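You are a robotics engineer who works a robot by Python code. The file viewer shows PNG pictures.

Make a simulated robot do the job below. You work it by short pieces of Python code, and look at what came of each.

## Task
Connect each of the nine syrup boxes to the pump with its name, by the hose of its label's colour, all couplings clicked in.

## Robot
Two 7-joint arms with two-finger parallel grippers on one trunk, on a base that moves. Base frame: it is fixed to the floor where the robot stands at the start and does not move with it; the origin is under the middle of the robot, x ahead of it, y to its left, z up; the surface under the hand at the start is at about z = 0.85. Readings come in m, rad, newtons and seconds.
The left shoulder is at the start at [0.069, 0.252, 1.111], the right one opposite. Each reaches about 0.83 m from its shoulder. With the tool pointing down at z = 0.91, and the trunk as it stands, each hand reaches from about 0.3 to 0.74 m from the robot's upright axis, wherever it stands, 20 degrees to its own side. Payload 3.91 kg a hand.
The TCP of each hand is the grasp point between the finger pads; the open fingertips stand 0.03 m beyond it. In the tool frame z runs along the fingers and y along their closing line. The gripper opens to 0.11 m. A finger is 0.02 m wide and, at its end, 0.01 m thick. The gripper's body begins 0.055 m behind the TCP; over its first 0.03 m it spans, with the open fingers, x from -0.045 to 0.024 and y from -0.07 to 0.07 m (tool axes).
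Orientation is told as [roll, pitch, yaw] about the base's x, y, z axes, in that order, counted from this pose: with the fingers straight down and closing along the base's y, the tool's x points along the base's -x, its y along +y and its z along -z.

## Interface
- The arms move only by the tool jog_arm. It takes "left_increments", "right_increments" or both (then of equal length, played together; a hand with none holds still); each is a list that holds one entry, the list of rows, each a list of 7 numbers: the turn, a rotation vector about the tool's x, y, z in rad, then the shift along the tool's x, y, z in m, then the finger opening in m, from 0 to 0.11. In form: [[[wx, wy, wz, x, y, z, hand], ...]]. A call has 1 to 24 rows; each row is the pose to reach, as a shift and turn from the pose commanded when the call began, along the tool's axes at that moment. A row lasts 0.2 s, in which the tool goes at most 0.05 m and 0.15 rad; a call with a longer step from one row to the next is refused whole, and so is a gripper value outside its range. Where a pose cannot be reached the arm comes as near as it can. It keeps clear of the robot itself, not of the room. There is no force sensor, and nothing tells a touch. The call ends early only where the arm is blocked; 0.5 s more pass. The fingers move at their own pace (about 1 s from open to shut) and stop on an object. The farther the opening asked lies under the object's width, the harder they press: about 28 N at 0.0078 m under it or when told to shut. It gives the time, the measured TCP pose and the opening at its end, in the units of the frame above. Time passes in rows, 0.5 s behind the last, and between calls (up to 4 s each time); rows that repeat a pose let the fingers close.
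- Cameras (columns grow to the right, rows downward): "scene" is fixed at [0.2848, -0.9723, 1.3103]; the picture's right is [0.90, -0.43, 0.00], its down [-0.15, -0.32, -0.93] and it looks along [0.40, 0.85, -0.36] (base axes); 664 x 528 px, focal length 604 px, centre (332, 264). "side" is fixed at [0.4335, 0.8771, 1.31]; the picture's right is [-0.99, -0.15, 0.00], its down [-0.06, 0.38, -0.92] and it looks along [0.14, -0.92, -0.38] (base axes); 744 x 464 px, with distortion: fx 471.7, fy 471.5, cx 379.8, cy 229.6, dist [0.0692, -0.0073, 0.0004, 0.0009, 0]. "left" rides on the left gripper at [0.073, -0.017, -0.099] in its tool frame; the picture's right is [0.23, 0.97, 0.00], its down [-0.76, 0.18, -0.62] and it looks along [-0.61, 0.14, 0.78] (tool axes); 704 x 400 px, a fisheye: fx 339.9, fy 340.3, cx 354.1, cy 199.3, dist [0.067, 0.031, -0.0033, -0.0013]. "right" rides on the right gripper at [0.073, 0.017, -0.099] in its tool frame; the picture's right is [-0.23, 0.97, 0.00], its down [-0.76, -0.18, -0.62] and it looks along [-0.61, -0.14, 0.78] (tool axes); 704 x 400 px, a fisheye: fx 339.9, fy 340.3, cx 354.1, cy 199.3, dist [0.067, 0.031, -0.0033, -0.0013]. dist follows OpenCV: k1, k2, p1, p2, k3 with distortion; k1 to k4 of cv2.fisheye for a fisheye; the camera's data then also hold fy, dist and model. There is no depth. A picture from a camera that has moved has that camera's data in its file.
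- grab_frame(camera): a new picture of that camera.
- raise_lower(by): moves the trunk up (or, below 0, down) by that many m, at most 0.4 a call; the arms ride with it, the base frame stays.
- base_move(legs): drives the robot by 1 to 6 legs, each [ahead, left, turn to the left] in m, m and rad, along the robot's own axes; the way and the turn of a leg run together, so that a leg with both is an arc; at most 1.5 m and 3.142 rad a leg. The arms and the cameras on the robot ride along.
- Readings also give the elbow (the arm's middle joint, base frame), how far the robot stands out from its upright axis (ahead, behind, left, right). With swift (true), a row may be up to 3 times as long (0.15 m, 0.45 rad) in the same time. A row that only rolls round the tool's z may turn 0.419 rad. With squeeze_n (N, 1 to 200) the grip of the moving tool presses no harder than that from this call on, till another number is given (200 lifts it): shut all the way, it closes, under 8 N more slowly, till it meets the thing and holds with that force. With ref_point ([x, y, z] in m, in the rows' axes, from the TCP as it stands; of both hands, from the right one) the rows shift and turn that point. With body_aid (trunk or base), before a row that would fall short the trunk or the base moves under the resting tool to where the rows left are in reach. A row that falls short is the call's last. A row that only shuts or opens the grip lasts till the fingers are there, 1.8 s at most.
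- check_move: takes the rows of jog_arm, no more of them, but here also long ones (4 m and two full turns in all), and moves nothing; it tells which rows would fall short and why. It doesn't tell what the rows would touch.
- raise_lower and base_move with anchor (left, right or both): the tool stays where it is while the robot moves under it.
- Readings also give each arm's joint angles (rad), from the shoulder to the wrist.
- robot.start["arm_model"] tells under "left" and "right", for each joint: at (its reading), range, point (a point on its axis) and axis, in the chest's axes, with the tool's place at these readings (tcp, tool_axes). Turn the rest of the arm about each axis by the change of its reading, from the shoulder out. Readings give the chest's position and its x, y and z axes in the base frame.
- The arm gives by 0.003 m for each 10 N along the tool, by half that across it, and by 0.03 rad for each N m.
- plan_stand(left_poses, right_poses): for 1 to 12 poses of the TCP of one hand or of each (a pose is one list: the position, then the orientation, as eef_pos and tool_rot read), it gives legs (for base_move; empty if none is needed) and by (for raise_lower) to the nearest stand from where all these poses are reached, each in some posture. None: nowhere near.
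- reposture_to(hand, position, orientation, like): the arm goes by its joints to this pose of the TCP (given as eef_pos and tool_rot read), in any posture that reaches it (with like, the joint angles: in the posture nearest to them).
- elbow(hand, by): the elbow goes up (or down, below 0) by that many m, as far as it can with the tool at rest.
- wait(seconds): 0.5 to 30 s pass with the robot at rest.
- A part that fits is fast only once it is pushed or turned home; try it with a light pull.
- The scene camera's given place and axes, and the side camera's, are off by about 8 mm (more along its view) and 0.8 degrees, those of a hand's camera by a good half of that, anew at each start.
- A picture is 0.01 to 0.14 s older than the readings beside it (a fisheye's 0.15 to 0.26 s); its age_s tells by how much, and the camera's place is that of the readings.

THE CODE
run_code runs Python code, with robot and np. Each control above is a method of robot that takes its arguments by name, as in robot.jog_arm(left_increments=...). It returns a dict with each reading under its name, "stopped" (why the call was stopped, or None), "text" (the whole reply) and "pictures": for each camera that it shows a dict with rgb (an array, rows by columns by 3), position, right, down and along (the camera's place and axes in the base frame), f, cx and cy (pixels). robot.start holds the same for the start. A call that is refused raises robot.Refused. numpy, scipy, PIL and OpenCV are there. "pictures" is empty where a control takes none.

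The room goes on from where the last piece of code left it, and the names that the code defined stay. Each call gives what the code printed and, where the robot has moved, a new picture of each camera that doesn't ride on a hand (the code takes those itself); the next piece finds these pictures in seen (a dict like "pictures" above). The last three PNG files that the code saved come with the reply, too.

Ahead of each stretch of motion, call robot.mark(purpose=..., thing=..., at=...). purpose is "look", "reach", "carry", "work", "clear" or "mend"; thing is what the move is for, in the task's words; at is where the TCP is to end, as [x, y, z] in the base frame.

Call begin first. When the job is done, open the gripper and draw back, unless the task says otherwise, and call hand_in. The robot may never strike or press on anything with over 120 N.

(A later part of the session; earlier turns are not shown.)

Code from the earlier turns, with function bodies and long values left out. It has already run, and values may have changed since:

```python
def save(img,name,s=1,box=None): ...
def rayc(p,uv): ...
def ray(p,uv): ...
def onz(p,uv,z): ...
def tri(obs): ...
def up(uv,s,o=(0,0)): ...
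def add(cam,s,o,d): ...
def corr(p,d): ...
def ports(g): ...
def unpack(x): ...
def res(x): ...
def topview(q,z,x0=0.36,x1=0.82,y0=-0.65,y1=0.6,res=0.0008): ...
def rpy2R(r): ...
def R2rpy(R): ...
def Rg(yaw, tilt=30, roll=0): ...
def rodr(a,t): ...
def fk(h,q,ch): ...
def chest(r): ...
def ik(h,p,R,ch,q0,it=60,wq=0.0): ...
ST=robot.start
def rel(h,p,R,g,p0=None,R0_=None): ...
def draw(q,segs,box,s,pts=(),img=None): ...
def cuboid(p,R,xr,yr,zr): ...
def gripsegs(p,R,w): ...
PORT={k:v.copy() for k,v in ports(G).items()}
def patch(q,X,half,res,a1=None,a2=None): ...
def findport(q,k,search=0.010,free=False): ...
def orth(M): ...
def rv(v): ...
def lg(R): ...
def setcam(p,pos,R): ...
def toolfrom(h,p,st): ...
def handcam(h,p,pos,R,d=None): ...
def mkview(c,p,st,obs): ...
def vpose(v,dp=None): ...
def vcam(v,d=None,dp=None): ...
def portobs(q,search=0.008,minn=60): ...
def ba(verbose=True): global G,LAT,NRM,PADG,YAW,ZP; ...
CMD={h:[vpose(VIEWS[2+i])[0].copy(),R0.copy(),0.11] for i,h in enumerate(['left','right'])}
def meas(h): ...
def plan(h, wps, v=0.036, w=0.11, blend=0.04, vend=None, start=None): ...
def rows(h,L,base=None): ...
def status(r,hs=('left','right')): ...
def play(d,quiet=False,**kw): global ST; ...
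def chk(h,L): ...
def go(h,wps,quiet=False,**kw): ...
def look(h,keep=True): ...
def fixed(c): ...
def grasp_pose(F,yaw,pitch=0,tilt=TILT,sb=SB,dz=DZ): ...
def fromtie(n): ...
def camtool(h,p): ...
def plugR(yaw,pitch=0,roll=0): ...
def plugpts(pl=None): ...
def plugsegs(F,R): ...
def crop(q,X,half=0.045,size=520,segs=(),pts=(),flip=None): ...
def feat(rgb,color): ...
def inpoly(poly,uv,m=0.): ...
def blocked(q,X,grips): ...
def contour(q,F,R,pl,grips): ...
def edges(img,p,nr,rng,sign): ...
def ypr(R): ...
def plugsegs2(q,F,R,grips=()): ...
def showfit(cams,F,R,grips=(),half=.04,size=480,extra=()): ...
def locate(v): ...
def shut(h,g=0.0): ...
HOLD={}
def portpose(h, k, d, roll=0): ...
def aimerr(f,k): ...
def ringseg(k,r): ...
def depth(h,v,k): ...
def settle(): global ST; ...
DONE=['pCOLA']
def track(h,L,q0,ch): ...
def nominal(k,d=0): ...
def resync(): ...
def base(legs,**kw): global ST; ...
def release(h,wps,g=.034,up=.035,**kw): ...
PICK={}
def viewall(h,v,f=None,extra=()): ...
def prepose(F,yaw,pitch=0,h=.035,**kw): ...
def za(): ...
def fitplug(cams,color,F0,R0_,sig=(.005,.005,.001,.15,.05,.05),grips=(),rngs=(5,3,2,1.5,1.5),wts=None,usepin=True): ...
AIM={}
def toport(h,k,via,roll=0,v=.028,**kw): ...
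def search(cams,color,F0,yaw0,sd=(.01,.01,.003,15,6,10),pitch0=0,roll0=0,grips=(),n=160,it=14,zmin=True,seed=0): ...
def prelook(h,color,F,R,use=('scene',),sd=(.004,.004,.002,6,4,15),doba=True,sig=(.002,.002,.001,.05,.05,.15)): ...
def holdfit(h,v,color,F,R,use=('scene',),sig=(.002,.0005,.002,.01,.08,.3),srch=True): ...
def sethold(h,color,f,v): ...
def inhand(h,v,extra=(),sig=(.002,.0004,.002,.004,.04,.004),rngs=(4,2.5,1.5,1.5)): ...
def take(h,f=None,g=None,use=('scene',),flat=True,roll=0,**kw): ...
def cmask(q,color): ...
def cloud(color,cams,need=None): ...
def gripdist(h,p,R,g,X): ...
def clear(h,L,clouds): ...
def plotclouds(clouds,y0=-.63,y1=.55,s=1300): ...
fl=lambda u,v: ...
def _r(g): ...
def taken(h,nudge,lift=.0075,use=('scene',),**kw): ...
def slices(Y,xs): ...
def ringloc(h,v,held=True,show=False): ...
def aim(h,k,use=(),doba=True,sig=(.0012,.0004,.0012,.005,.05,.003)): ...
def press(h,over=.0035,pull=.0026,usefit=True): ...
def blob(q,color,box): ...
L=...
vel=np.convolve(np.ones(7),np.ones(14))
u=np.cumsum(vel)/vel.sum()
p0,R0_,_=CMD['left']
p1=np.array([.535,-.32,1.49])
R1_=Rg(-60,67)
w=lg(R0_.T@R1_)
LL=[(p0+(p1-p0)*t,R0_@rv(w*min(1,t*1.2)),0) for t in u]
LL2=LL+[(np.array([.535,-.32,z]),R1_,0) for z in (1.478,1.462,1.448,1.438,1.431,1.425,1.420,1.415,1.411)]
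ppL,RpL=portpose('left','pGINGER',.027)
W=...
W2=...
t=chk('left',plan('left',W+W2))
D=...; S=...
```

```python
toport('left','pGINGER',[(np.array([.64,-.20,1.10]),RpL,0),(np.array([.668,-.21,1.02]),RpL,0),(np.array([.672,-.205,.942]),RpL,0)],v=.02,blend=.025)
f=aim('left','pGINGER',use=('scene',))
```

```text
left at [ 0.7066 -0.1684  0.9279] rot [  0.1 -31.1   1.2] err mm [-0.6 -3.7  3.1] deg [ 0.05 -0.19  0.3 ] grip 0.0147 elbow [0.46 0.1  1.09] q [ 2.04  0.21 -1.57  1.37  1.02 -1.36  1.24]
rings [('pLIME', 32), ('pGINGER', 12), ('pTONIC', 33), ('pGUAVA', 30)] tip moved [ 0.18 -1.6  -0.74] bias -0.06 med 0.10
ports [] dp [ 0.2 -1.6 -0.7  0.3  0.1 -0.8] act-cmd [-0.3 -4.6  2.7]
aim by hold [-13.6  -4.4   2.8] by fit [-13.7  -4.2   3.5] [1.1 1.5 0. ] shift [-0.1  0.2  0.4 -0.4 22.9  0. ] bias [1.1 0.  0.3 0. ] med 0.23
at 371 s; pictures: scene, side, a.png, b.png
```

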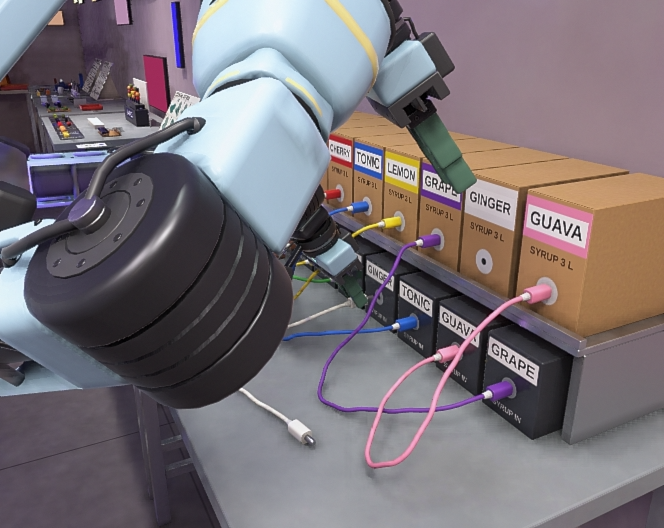

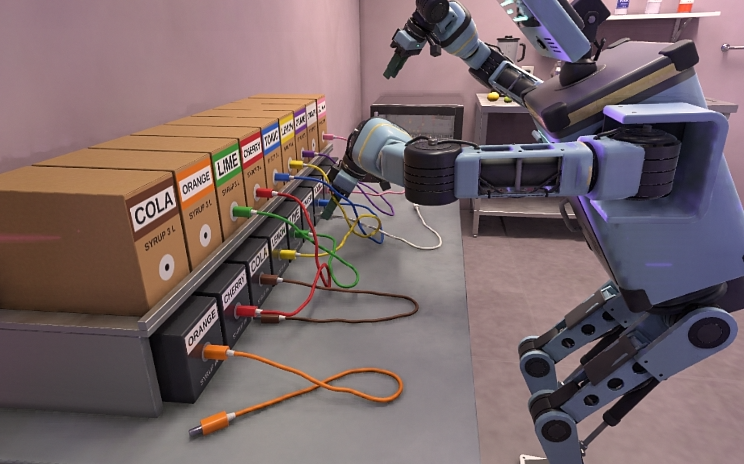

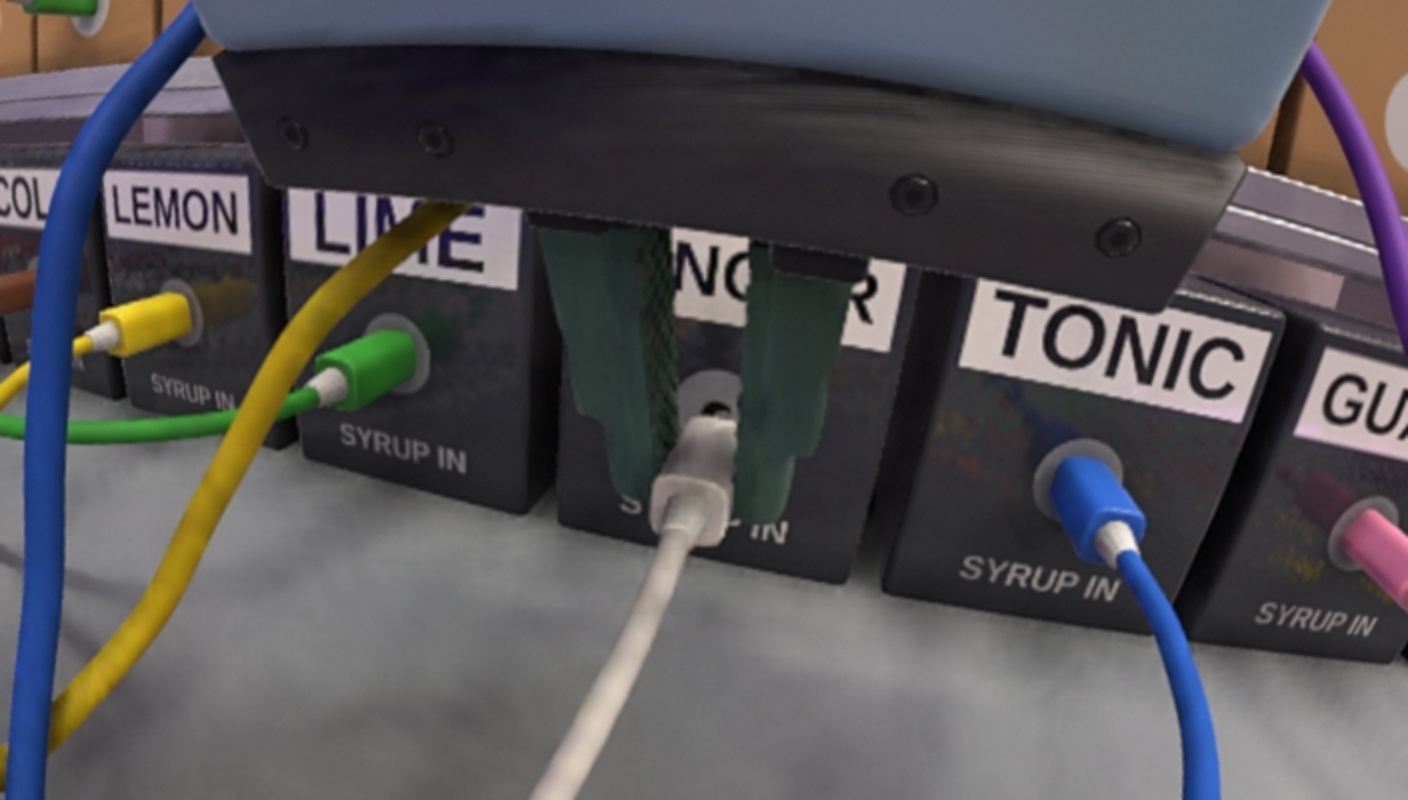

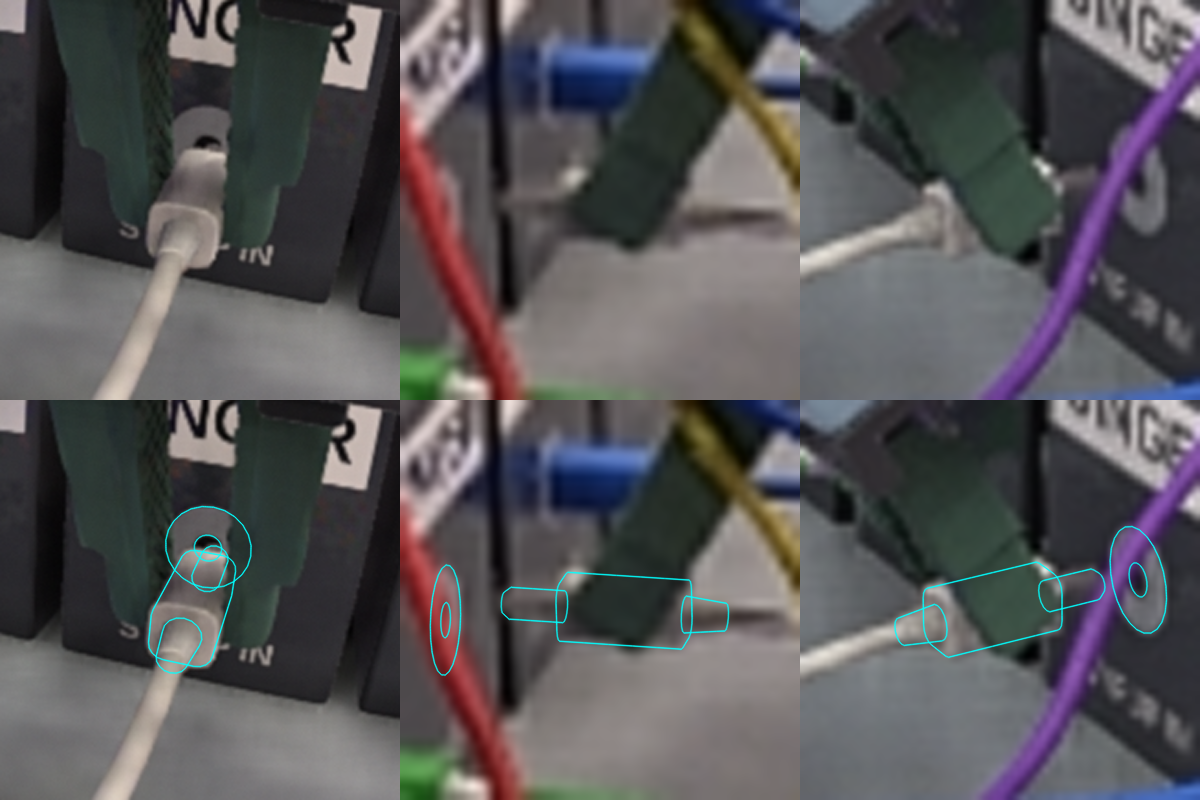

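```python
h='left'; A=AIM[h]; sethold(h,'white',A['f'],A['v']); p,R=vpose(A['v']); o=CMD[h][0]-p
pt,Rt=portpose(h,'pGINGER',.021); dR=CMD[h][1]@R.T
go(h,[(pt+o,dR@Rt,0)],v=.006)
f=aim('left','pGINGER',use=('scene',))
```

```text
hold [-12.1   0.1  35.4] tilt 29.6 roll 0
left at [ 0.7137 -0.163   0.9245] rot [ -0.1 -29.6   0.7] err mm [-1.6 -2.8  2.1] deg [-0.   -0.16 -0.01] grip 0.0147 elbow [0.46 0.1  1.09] q [ 2.03  0.21 -1.56  1.32  1.05 -1.35  1.18]
rings [('pLEMON', 33), ('pLIME', 34), ('pGINGER', 14), ('pTONIC', 33), ('pGUAVA', 22)] tip moved [ 0.82 -1.38  0.21] bias 0.01 med 0.09
ports [] dp [ 0.8 -1.4  0.2  0.1 -0.  -0. ] act-cmd [-0.3 -4.   1.8]
aim by hold [-6.1  0.4 -0.9] by fit [-6.2  0.4 -0.6] [ 0.7  0.5 -0.1] shift [-0.1 -0.   0.2 -0.2  8.1 -0. ] bias [1.  0.  0.2 0. ] med 0.26
at 373 s; pictures: scene, side, a.png, b.png
```

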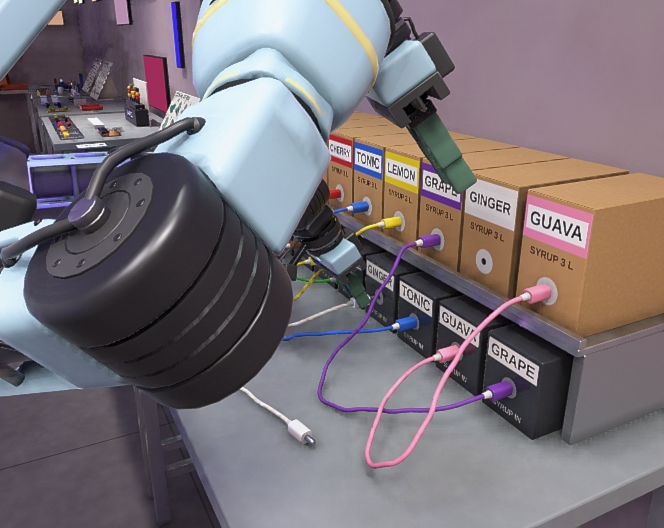

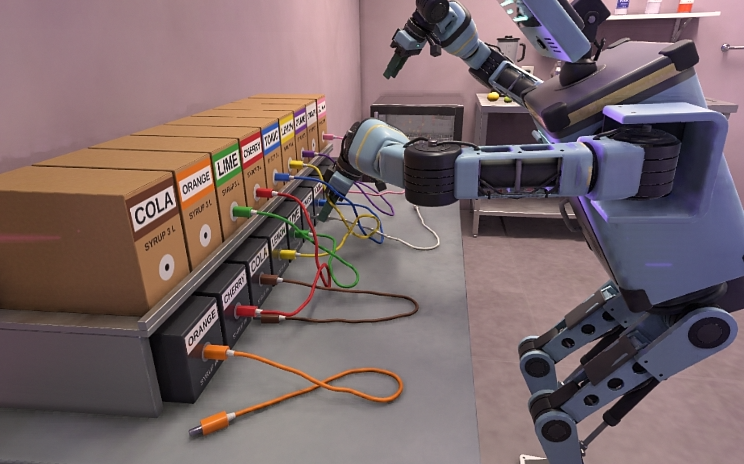

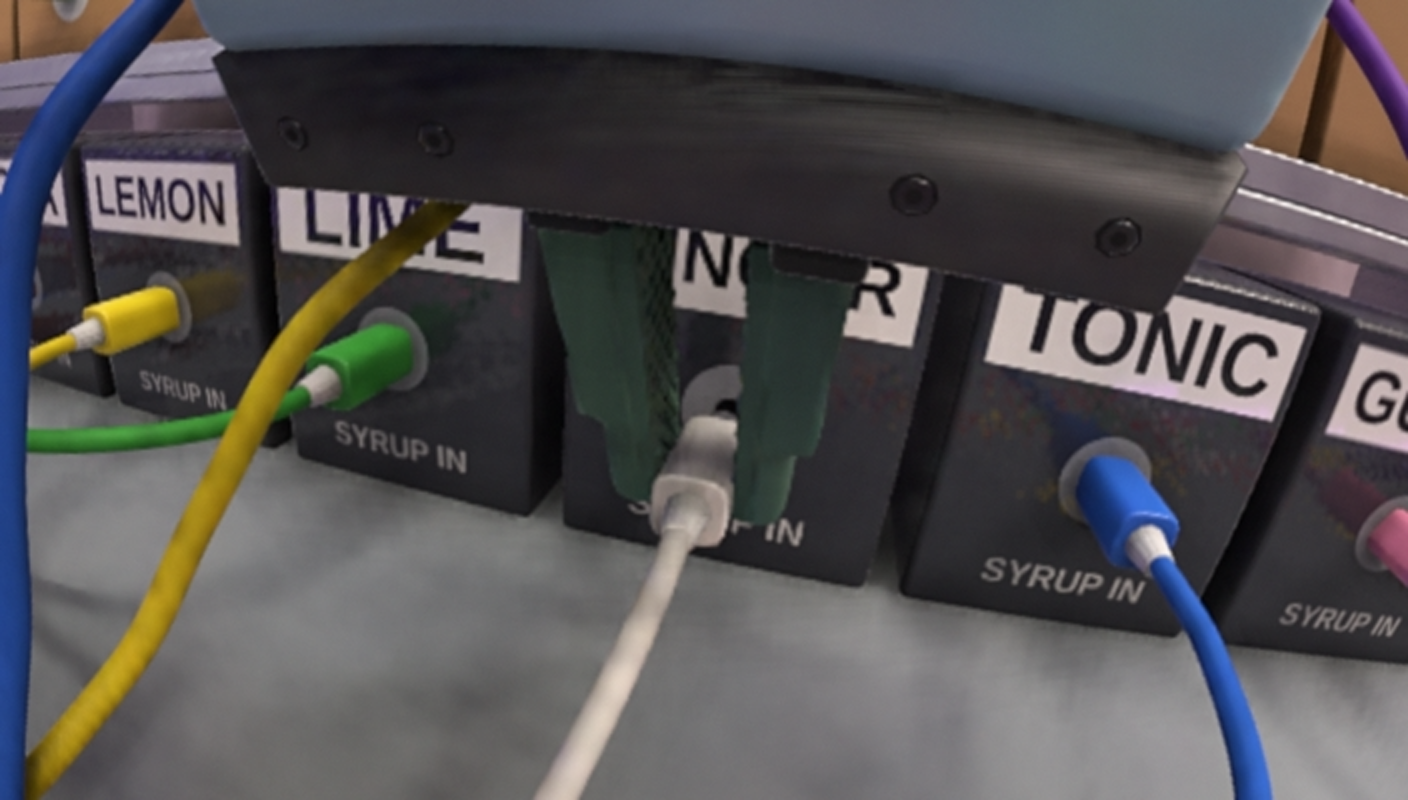

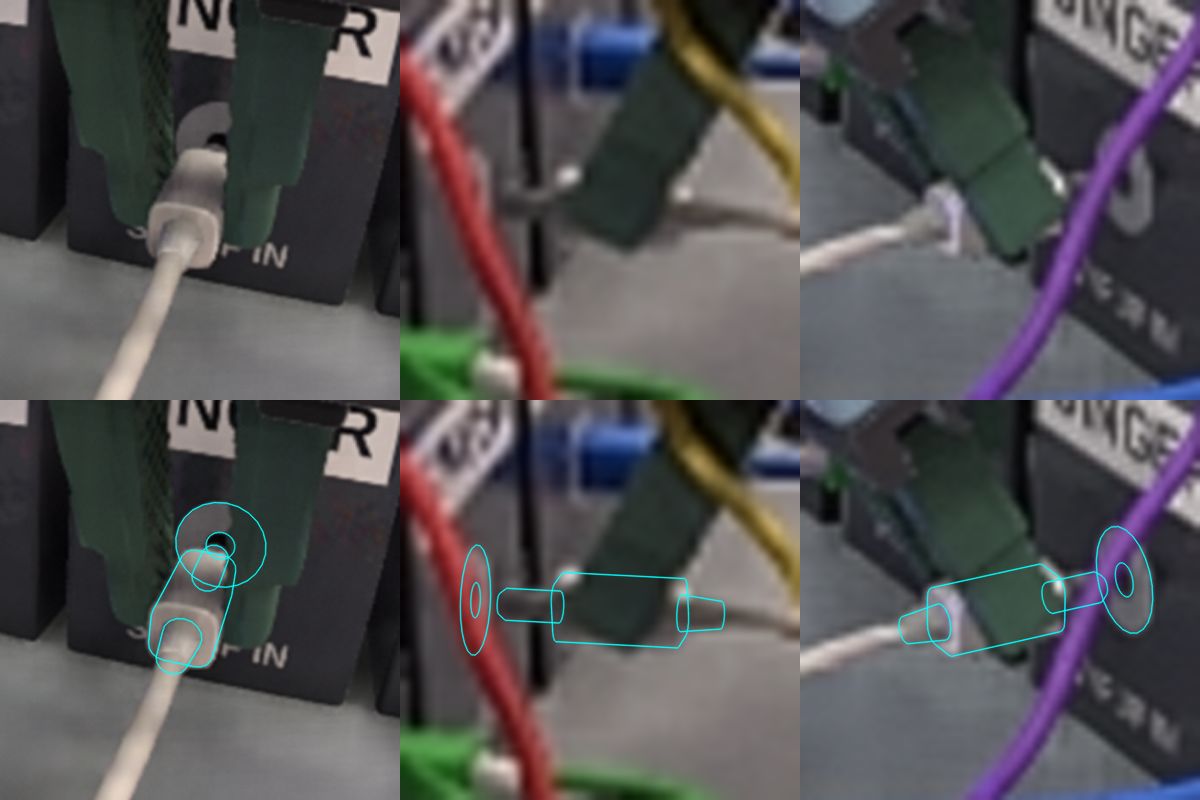

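```python
ok=press('left')
S=fixed('scene'); D=fixed('side'); vR=look('right',False); QR=vcam(locate(vR))
c0=np.ravel(onz(S,np.array([301.,431.]),za()+.002)); print(c0)
f0=search([S],'white',[c0[0]+.005,c0[1]-.014,za()+.001],-68,sd=(.003,.003,.001,6,3,15),n=120,it=12)
fW=fitplug([S],'white',f0['F'],f0['R'],sig=(.002,.002,.0007,.05,.03,.2),rngs=(3,2,1.5,1.5),usepin=False); print(f0['F'],ypr(f0['R']),fW['F'],ypr(fW['R']))
save(showfit([S,QR],fW['F'],fW['R'],size=450,half=.04),'a.png')
```

```text
hold [-12.2   0.   35.2] tilt 29.1 roll 0
pressed: reading from seat [ 1.6 -1.6  0.3]
rings [('pLEMON', 32), ('pLIME', 25), ('pGINGER', 8), ('pTONIC', 33)] tip moved [-0.8  -0.27  0.38] bias 0.08 med 0.07
pulled by 2.6: reading [ 1.3 -1.5 -0.2] face by ports [-0.6  0.2 -0.4] [] slip [ -0.1  -0.   -0.2   0.1 -14.7   0. ] grip 0.0147
[ 0.518  -0.3983  0.8599]
[ 0.5204 -0.407   0.8593] [-78.2   0.2  21.4] [ 0.5202 -0.4099  0.8586] [-79.2   0.7  11.1]
at 376 s; pictures: scene, side, b.png, a.png
```

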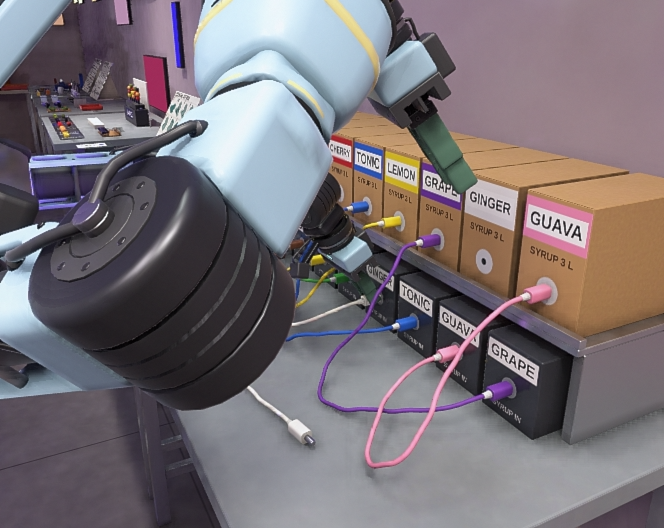

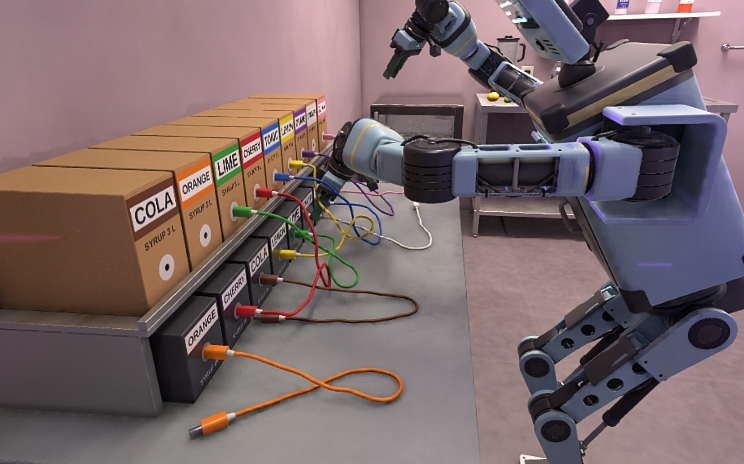

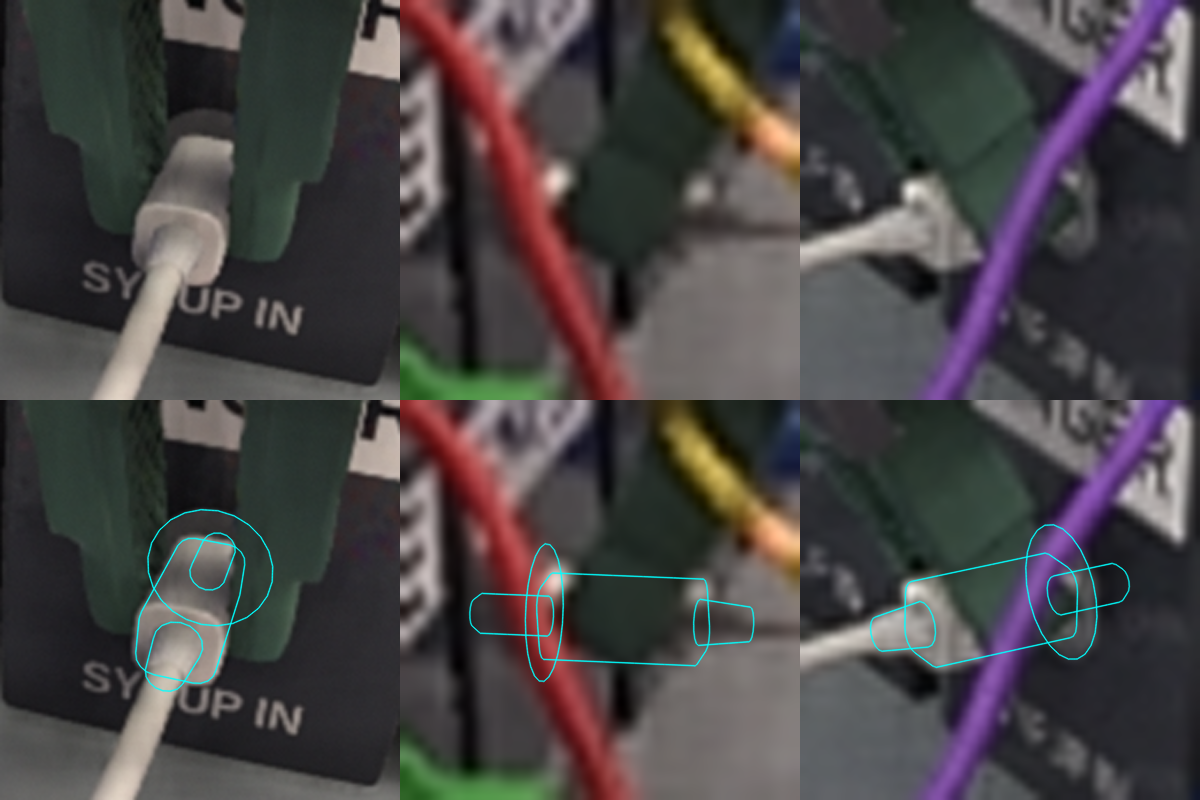

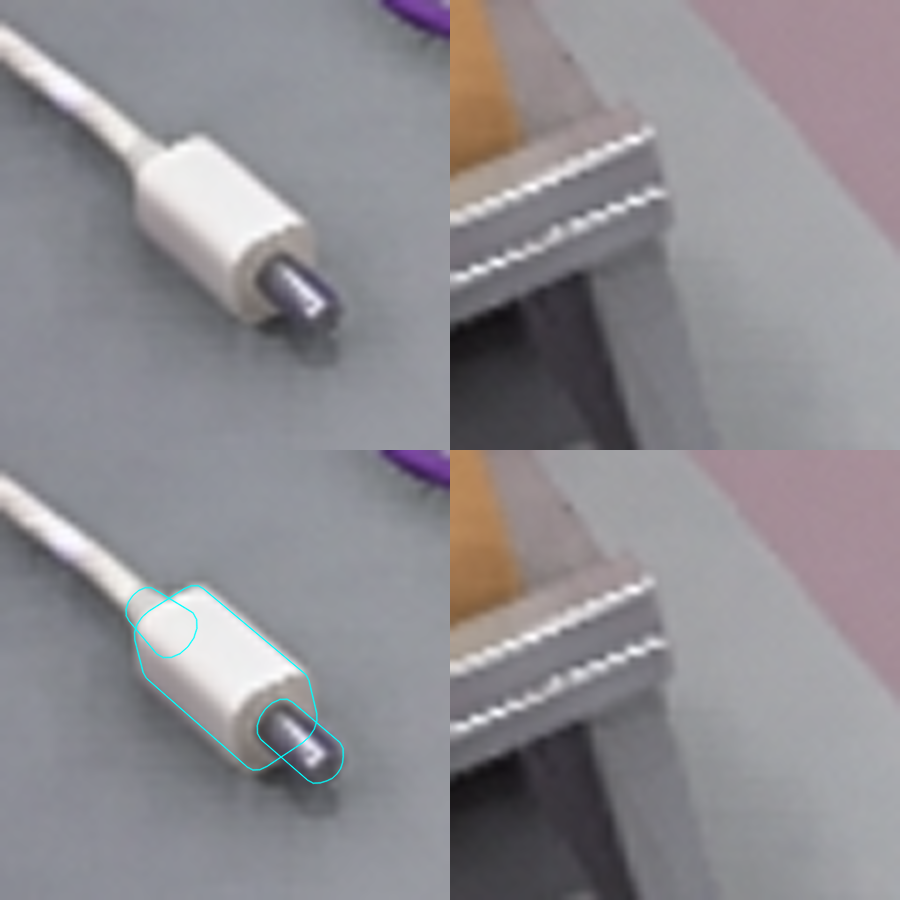

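```python
DONE.append('pGINGER')
CMD['left'][0]=CMD['left'][0]+np.array([-.0006,-.003,.002])
robot.mark(purpose='clear',thing='white hose coupling',at=[.61,.09,1.13])
L=release('left',[(np.array([.692,-.195,.972]),Rg(1),.028),(np.array([.65,-.195,1.06]),Rg(1),.028),(np.array([.61,-.06,1.13]),Rg(10),.028),(np.array([.61,.09,1.13]),Rg(25),.028)],g=.024,v=.038,up=.03)
play({'left':L})
S=fixed('scene')
f0=search([S],'white',fW['F'],-79,sd=(.003,.003,.001,4,2,10),n=100,it=10)
fW=fitplug([S],'white',f0['F'],f0['R'],sig=(.002,.002,.0007,.05,.03,.2),rngs=(3,2,1.5,1.5),usepin=False); print(fW['F'],ypr(fW['R']))
pp,Rp=prepose(fW['F'],ypr(fW['R'])[0],0,dz=-.001)
robot.mark(purpose='reach',thing='other white hose coupling',at=pp.tolist())
go('right',[(np.array([.53,-.42,1.06]),Rg(-62),.028),(pp+[0,.004,.05],Rp,.028),(pp,Rp,.028)],v=.036)
settle(); v=look('right',False); gr=[(*vpose(v),ST['right_grip_width'])]; cams=[vcam(v),fixed('scene')]
f0=search(cams,'white',fW['F'],ypr(fW['R'])[0],(.002,.002,.001,3,3,8),0,0,gr,n=120,it=10)
f=fitplug(cams,'white',f0['F'],f0['R'],grips=gr,sig=(.002,.002,.001,.05,.05,.15),rngs=(3,2,1.5,1.5),usepin=False)
print(f0['F'],ypr(f0['R']),f['F'],ypr(f['R']),f['med']); PICK['right']=dict(color='white',f=f,v=v); viewall('right',v,f)
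```

```text
left at [0.6095 0.0901 1.1296] rot [ -0.5 -30.1  25.1] err mm [-0.5  0.1 -0.4] deg [-0.37 -0.26 -0.16] grip 0.0279 elbow [0.35 0.29 1.19] q [ 2.41  0.85 -1.43  1.84  1.36 -1.79  1.35]
[ 0.5198 -0.4097  0.8588] [-80.4   1.8   2.1]
right at [ 0.5121 -0.3724  0.9205] rot [  0.3 -30.2 -80.4] err mm [-1.2 -1.2  1.7] deg [-0.15 -0.28  0.1 ] grip 0.028 elbow [ 0.43 -0.56  1.19] q [ 2.39  0.44 -1.99  1.97  1.58 -1.71  2.87]
[ 0.5191 -0.4116  0.8602] [-81.1   1.3  -3.2] [ 0.5195 -0.4115  0.8598] [-79.6   1.3  -3.1] 0.15435974803185235
at 383 s; pictures: scene, side, a.png, b.png
```

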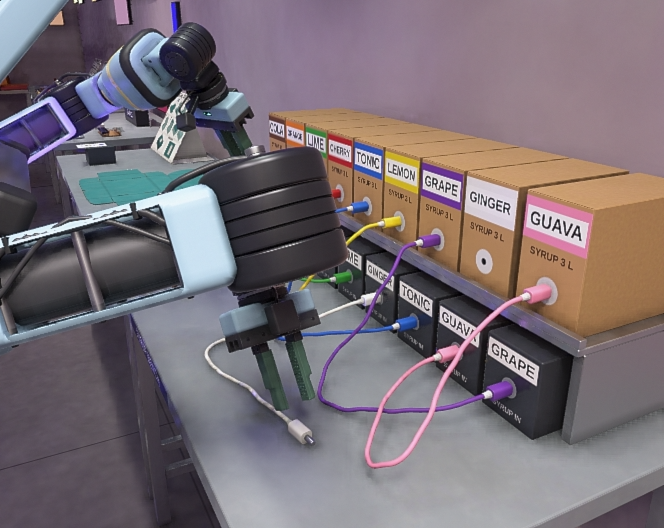

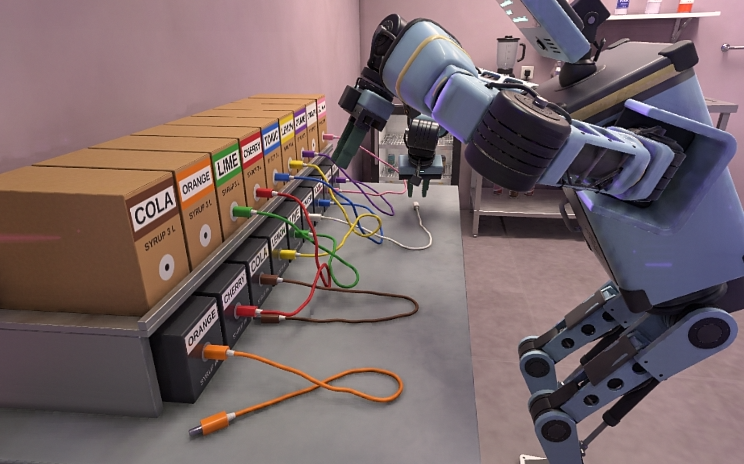

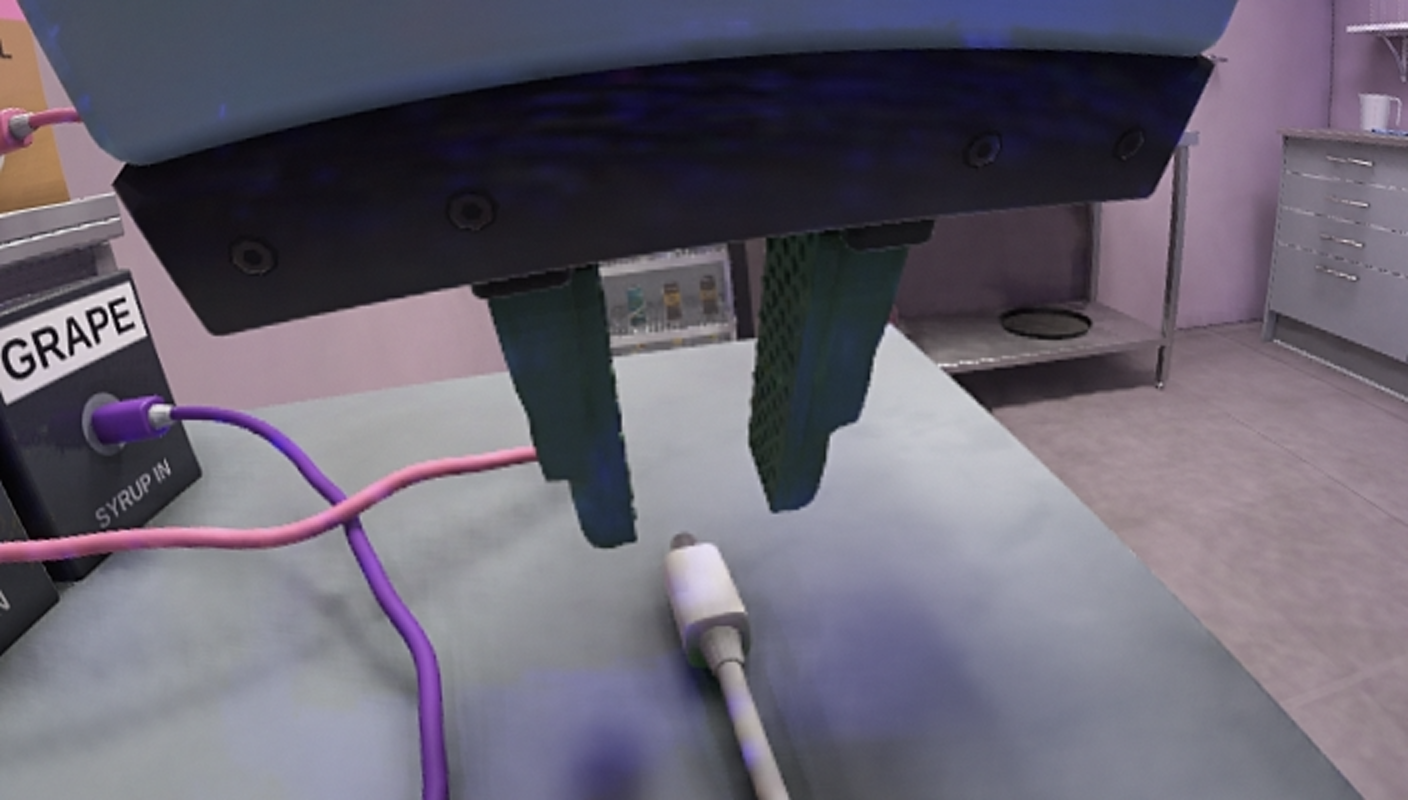

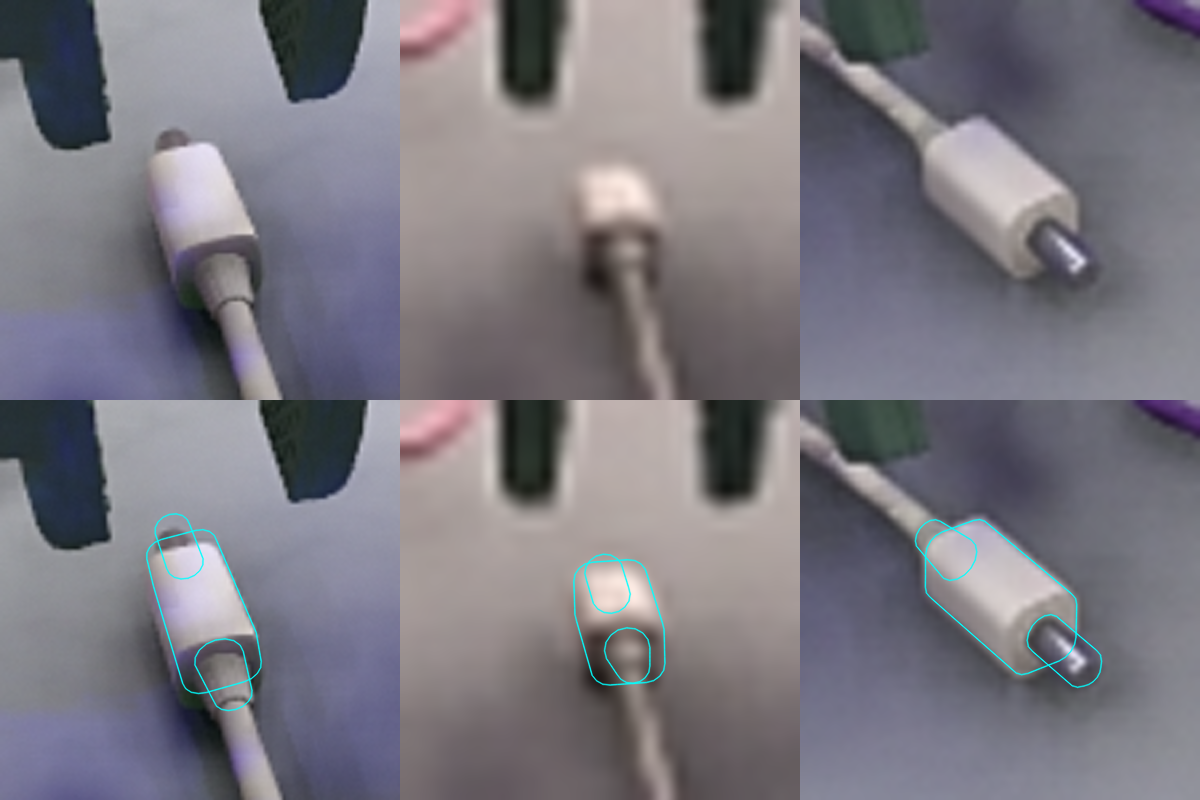

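```python
best=None
for dy in (.001,.003,.005):
    F0=np.array([.5193,-.4115+dy,za()+.0003])
    g_=fitplug(cams,'white',F0,plugR(-79.6,0),grips=gr,sig=(.002,.002,.0005,.05,.02,.1),rngs=(2.5,2,1.5,1.5),usepin=False,wts=[1,.4])
    print(g_['F'],ypr(g_['R']),g_['med'],g_['bias'].round(1))
    if dy==.003: best=g_
f=best; PICK['right']['f']=f; viewall('right',v,f)
```

```text
[ 0.519  -0.4096  0.8582] [-79.9  -0.   -0. ] 0.23315628948042505 [-0.5  0.   0.1  0. ]
[ 0.5195 -0.4087  0.8581] [-79.9   0.1   2.7] 0.20106849056877382 [0.6 0.  0.1 0. ]
[ 0.5195 -0.4085  0.8581] [-79.9   0.    2.8] 0.20712347626491204 [0.6 0.  0.1 0. ]
at 383 s; pictures: a.png, b.png
```

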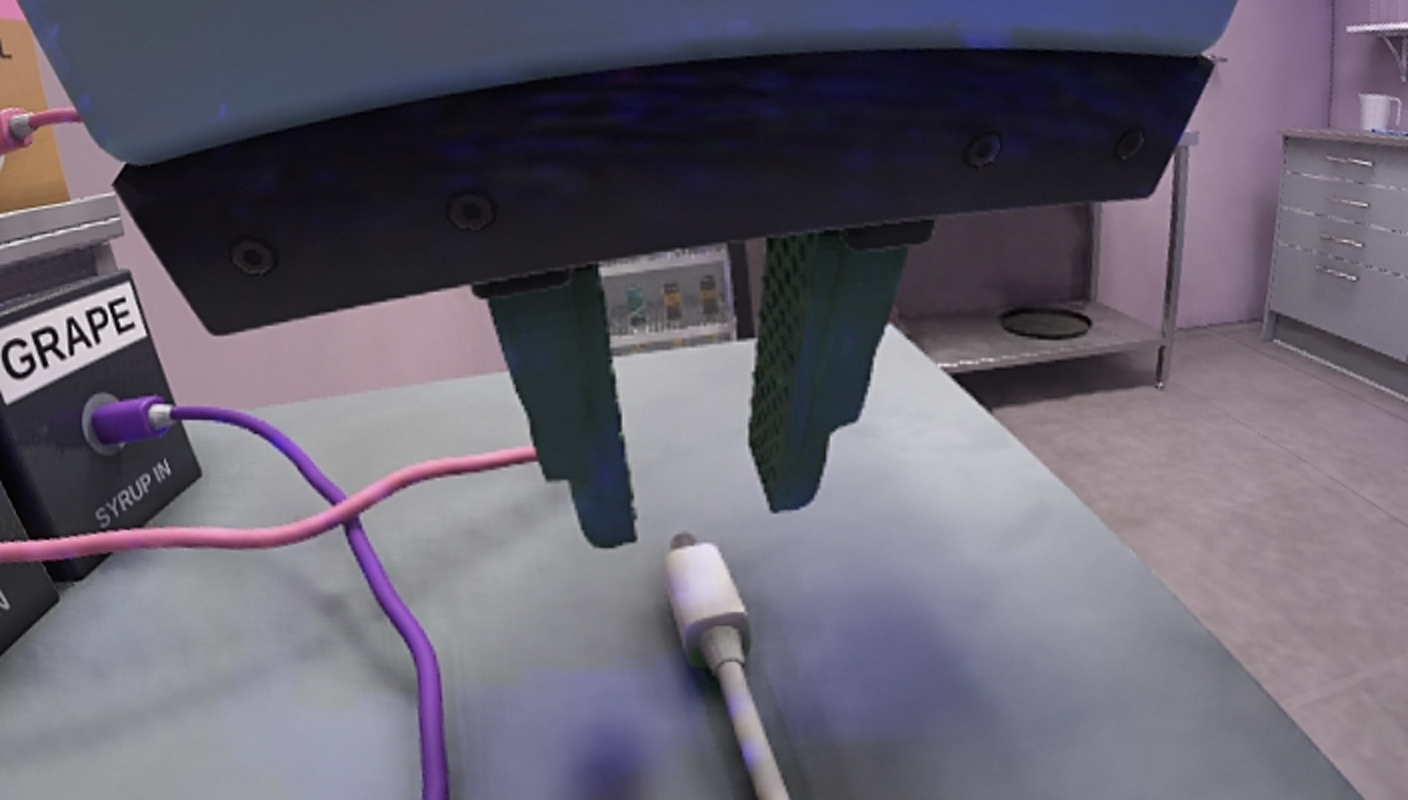

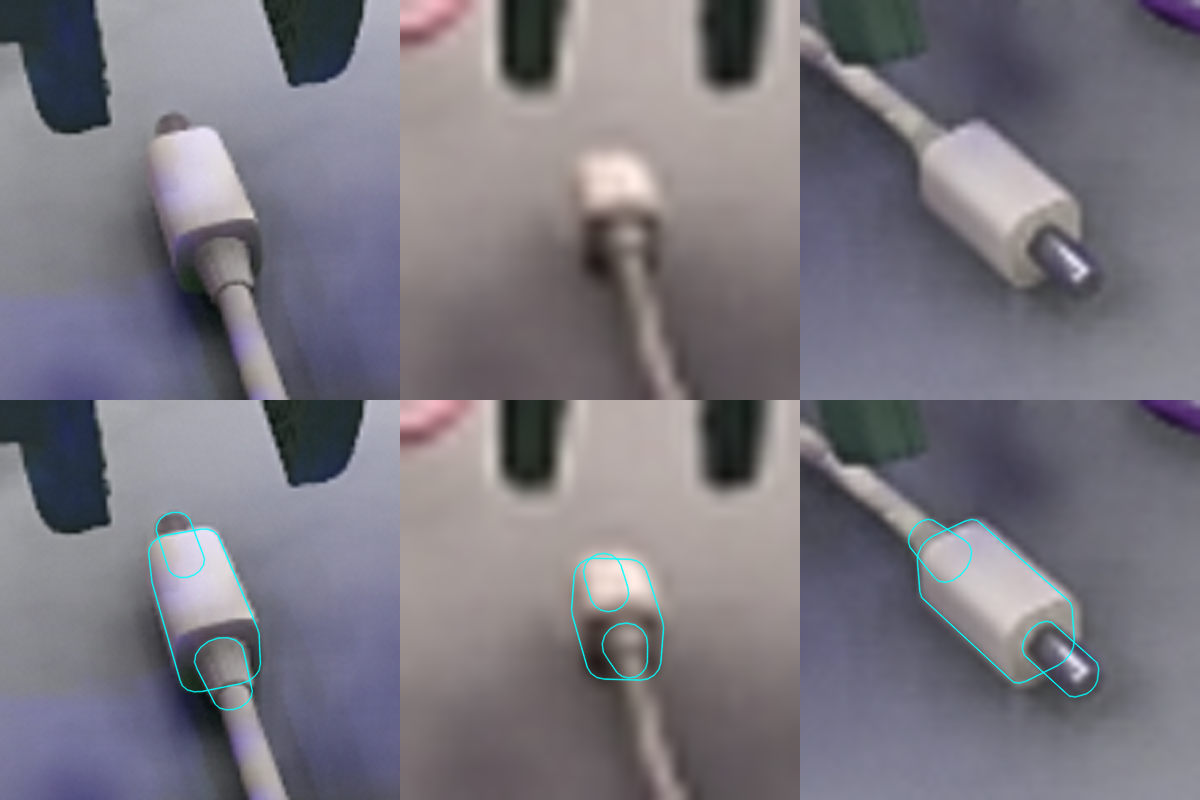

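```python
pg,_=grasp_pose(f['F'],ypr(f['R'])[0],0,dz=-.001)
robot.mark(purpose='reach',thing='other white hose coupling',at=pg.tolist())
v=take('right',flat=False,dz=-.001,sb=.0145)
```

```text
right at [ 0.515  -0.3804  0.8823] rot [  0.2 -30.2 -79.8] err mm [-0.1 -1.6  0.6] deg [-0.17 -0.18  0.23] grip 0.015 elbow [ 0.44 -0.56  1.17] q [ 2.32  0.44 -2.05  1.96  1.5  -1.66  2.87]
tcp-aim [ 0.9 -1.  -1.7] []
plug [ 0.5203 -0.4087  0.8577] [-79.9  -1.7   0.4] shift [  0.1  -0.   -0.3  -2.6 -30.7   4.2] med 0.22
hold [-12.8  -0.   34.8] tilt 31.8 roll 0
at 385 s; pictures: scene, side, a.png, b.png
```

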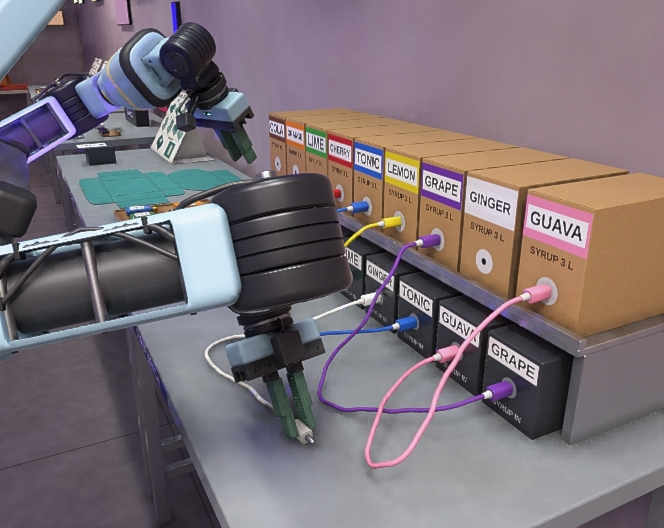

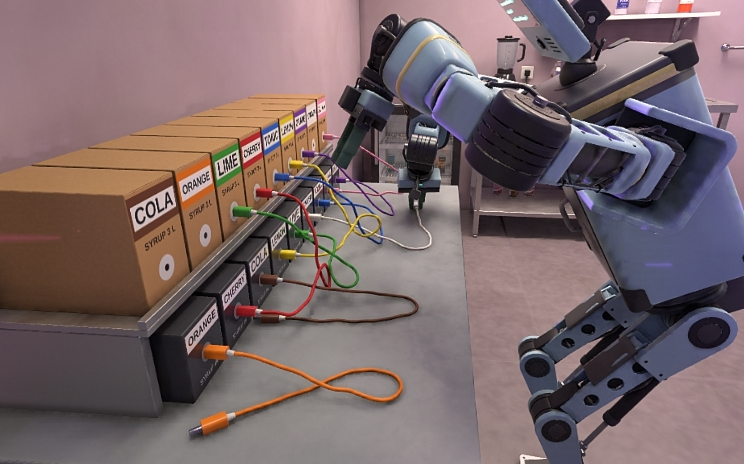

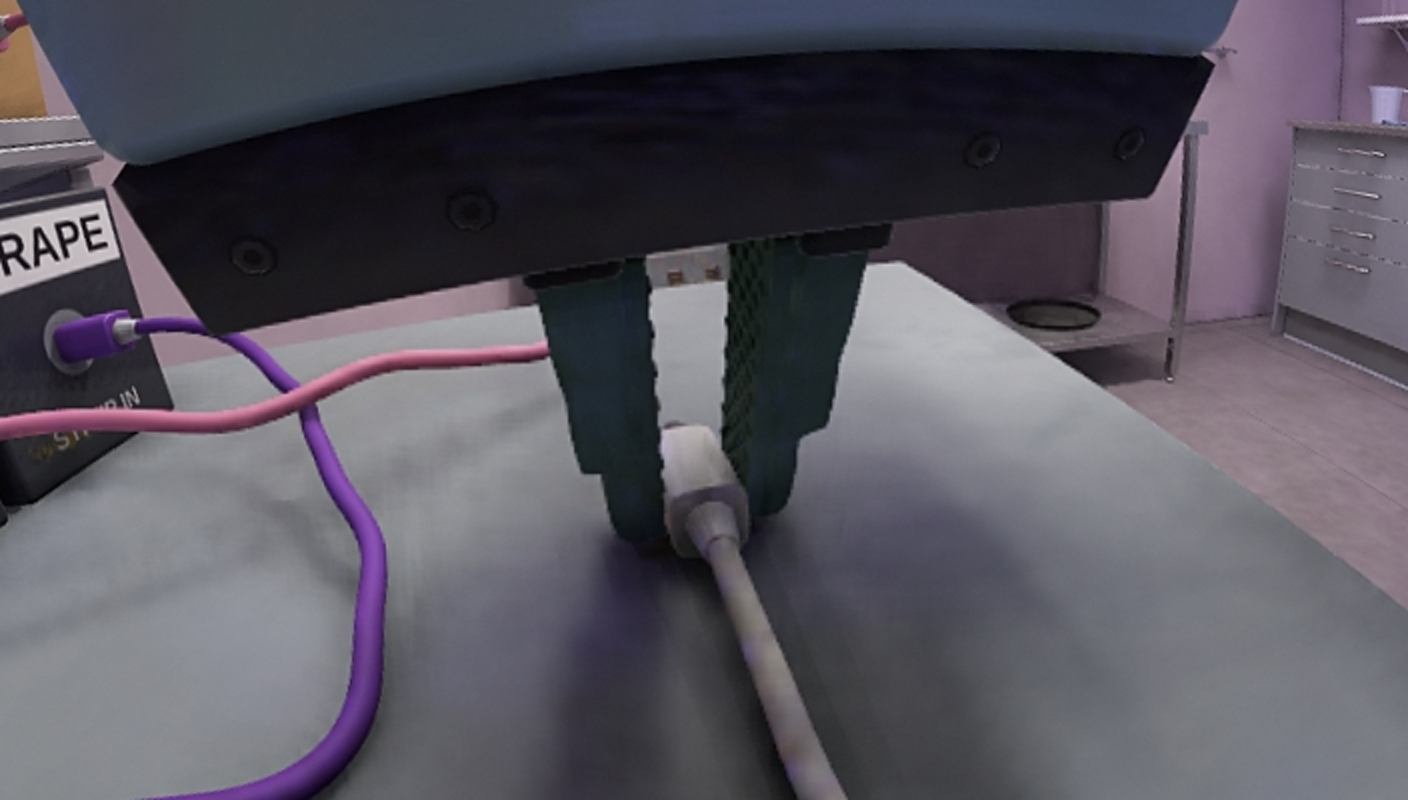

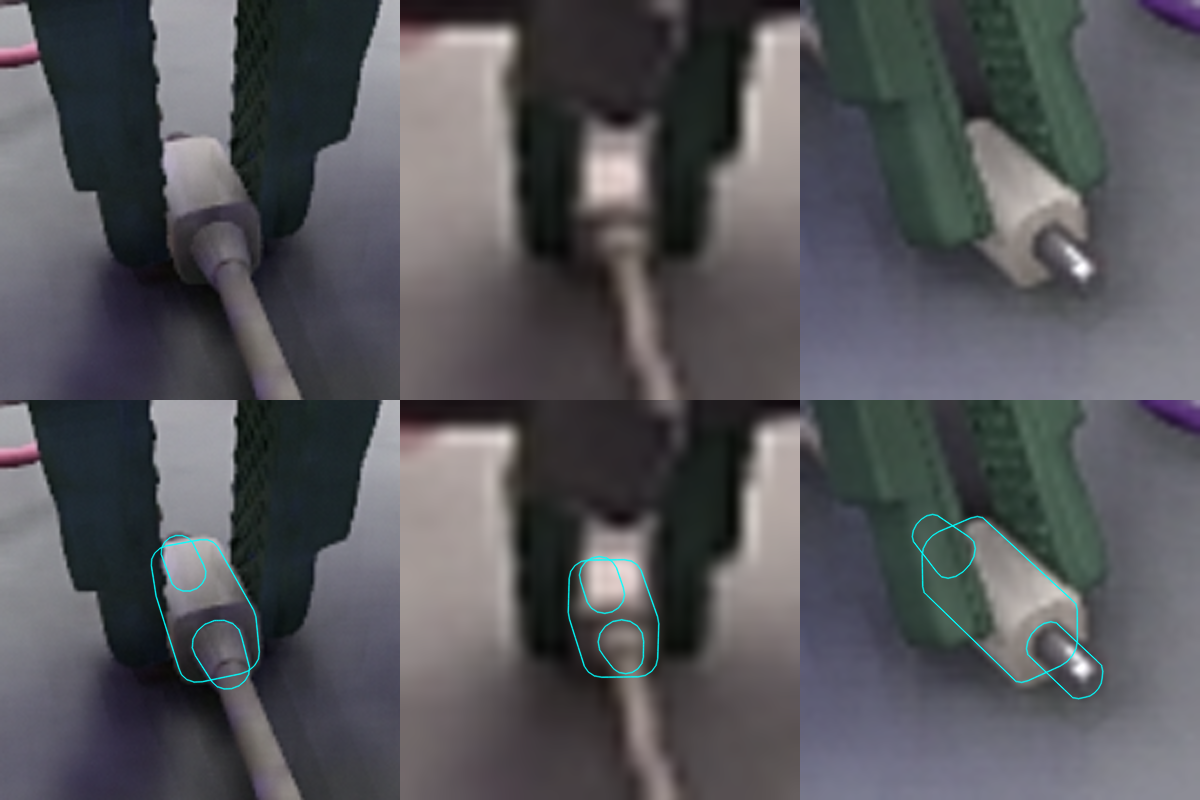

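```python
import inspect
print(DONE); print(HOLD); print(PORT['bGINGER'])
q=robot.grab_frame(camera='scene'); 
from PIL import Image
Image.fromarray(q['pictures']['scene']['rgb']).resize((1328,1056),Image.LANCZOS).save('a.png')
q=robot.grab_frame(camera='side'); 
Image.fromarray(q['pictures']['side']['rgb']).resize((1488,928),Image.LANCZOS).save('b.png')
q=robot.grab_frame(camera='right'); 
Image.fromarray(q['pictures']['right']['rgb']).resize((1408,800),Image.LANCZOS).save('c.png')
```

```text
['pCOLA', 'pLEMON', 'bLEMON', 'pGRAPE', 'pORANGE', 'pLIME', 'bLIME', 'bCHERRY', 'bGRAPE', 'pCHERRY', 'pTONIC', 'bTONIC', 'bGUAVA', 'pGUAVA', 'pGINGER']
{'left': {'color': 'white', 'F': array([-0.0122,  0.    ,  0.0352]), 'R': array([[-0.8734,  0.    , -0.487 ],
       [ 0.    ,  1.    ,  0.    ],
       [ 0.487 ,  0.    , -0.8734]]), 'roll': 0.0}, 'right': {'color': 'white', 'F': array([-0.0128, -0.    ,  0.0348]), 'R': array([[-0.8497,  0.    , -0.5273],
       [ 0.    ,  1.    ,  0.    ],
       [ 0.5273,  0.    , -0.8497]]), 'roll': 0.0}}
[ 0.8024 -0.3756  1.0305]
at 385 s; pictures: a.png, b.png, c.png
```

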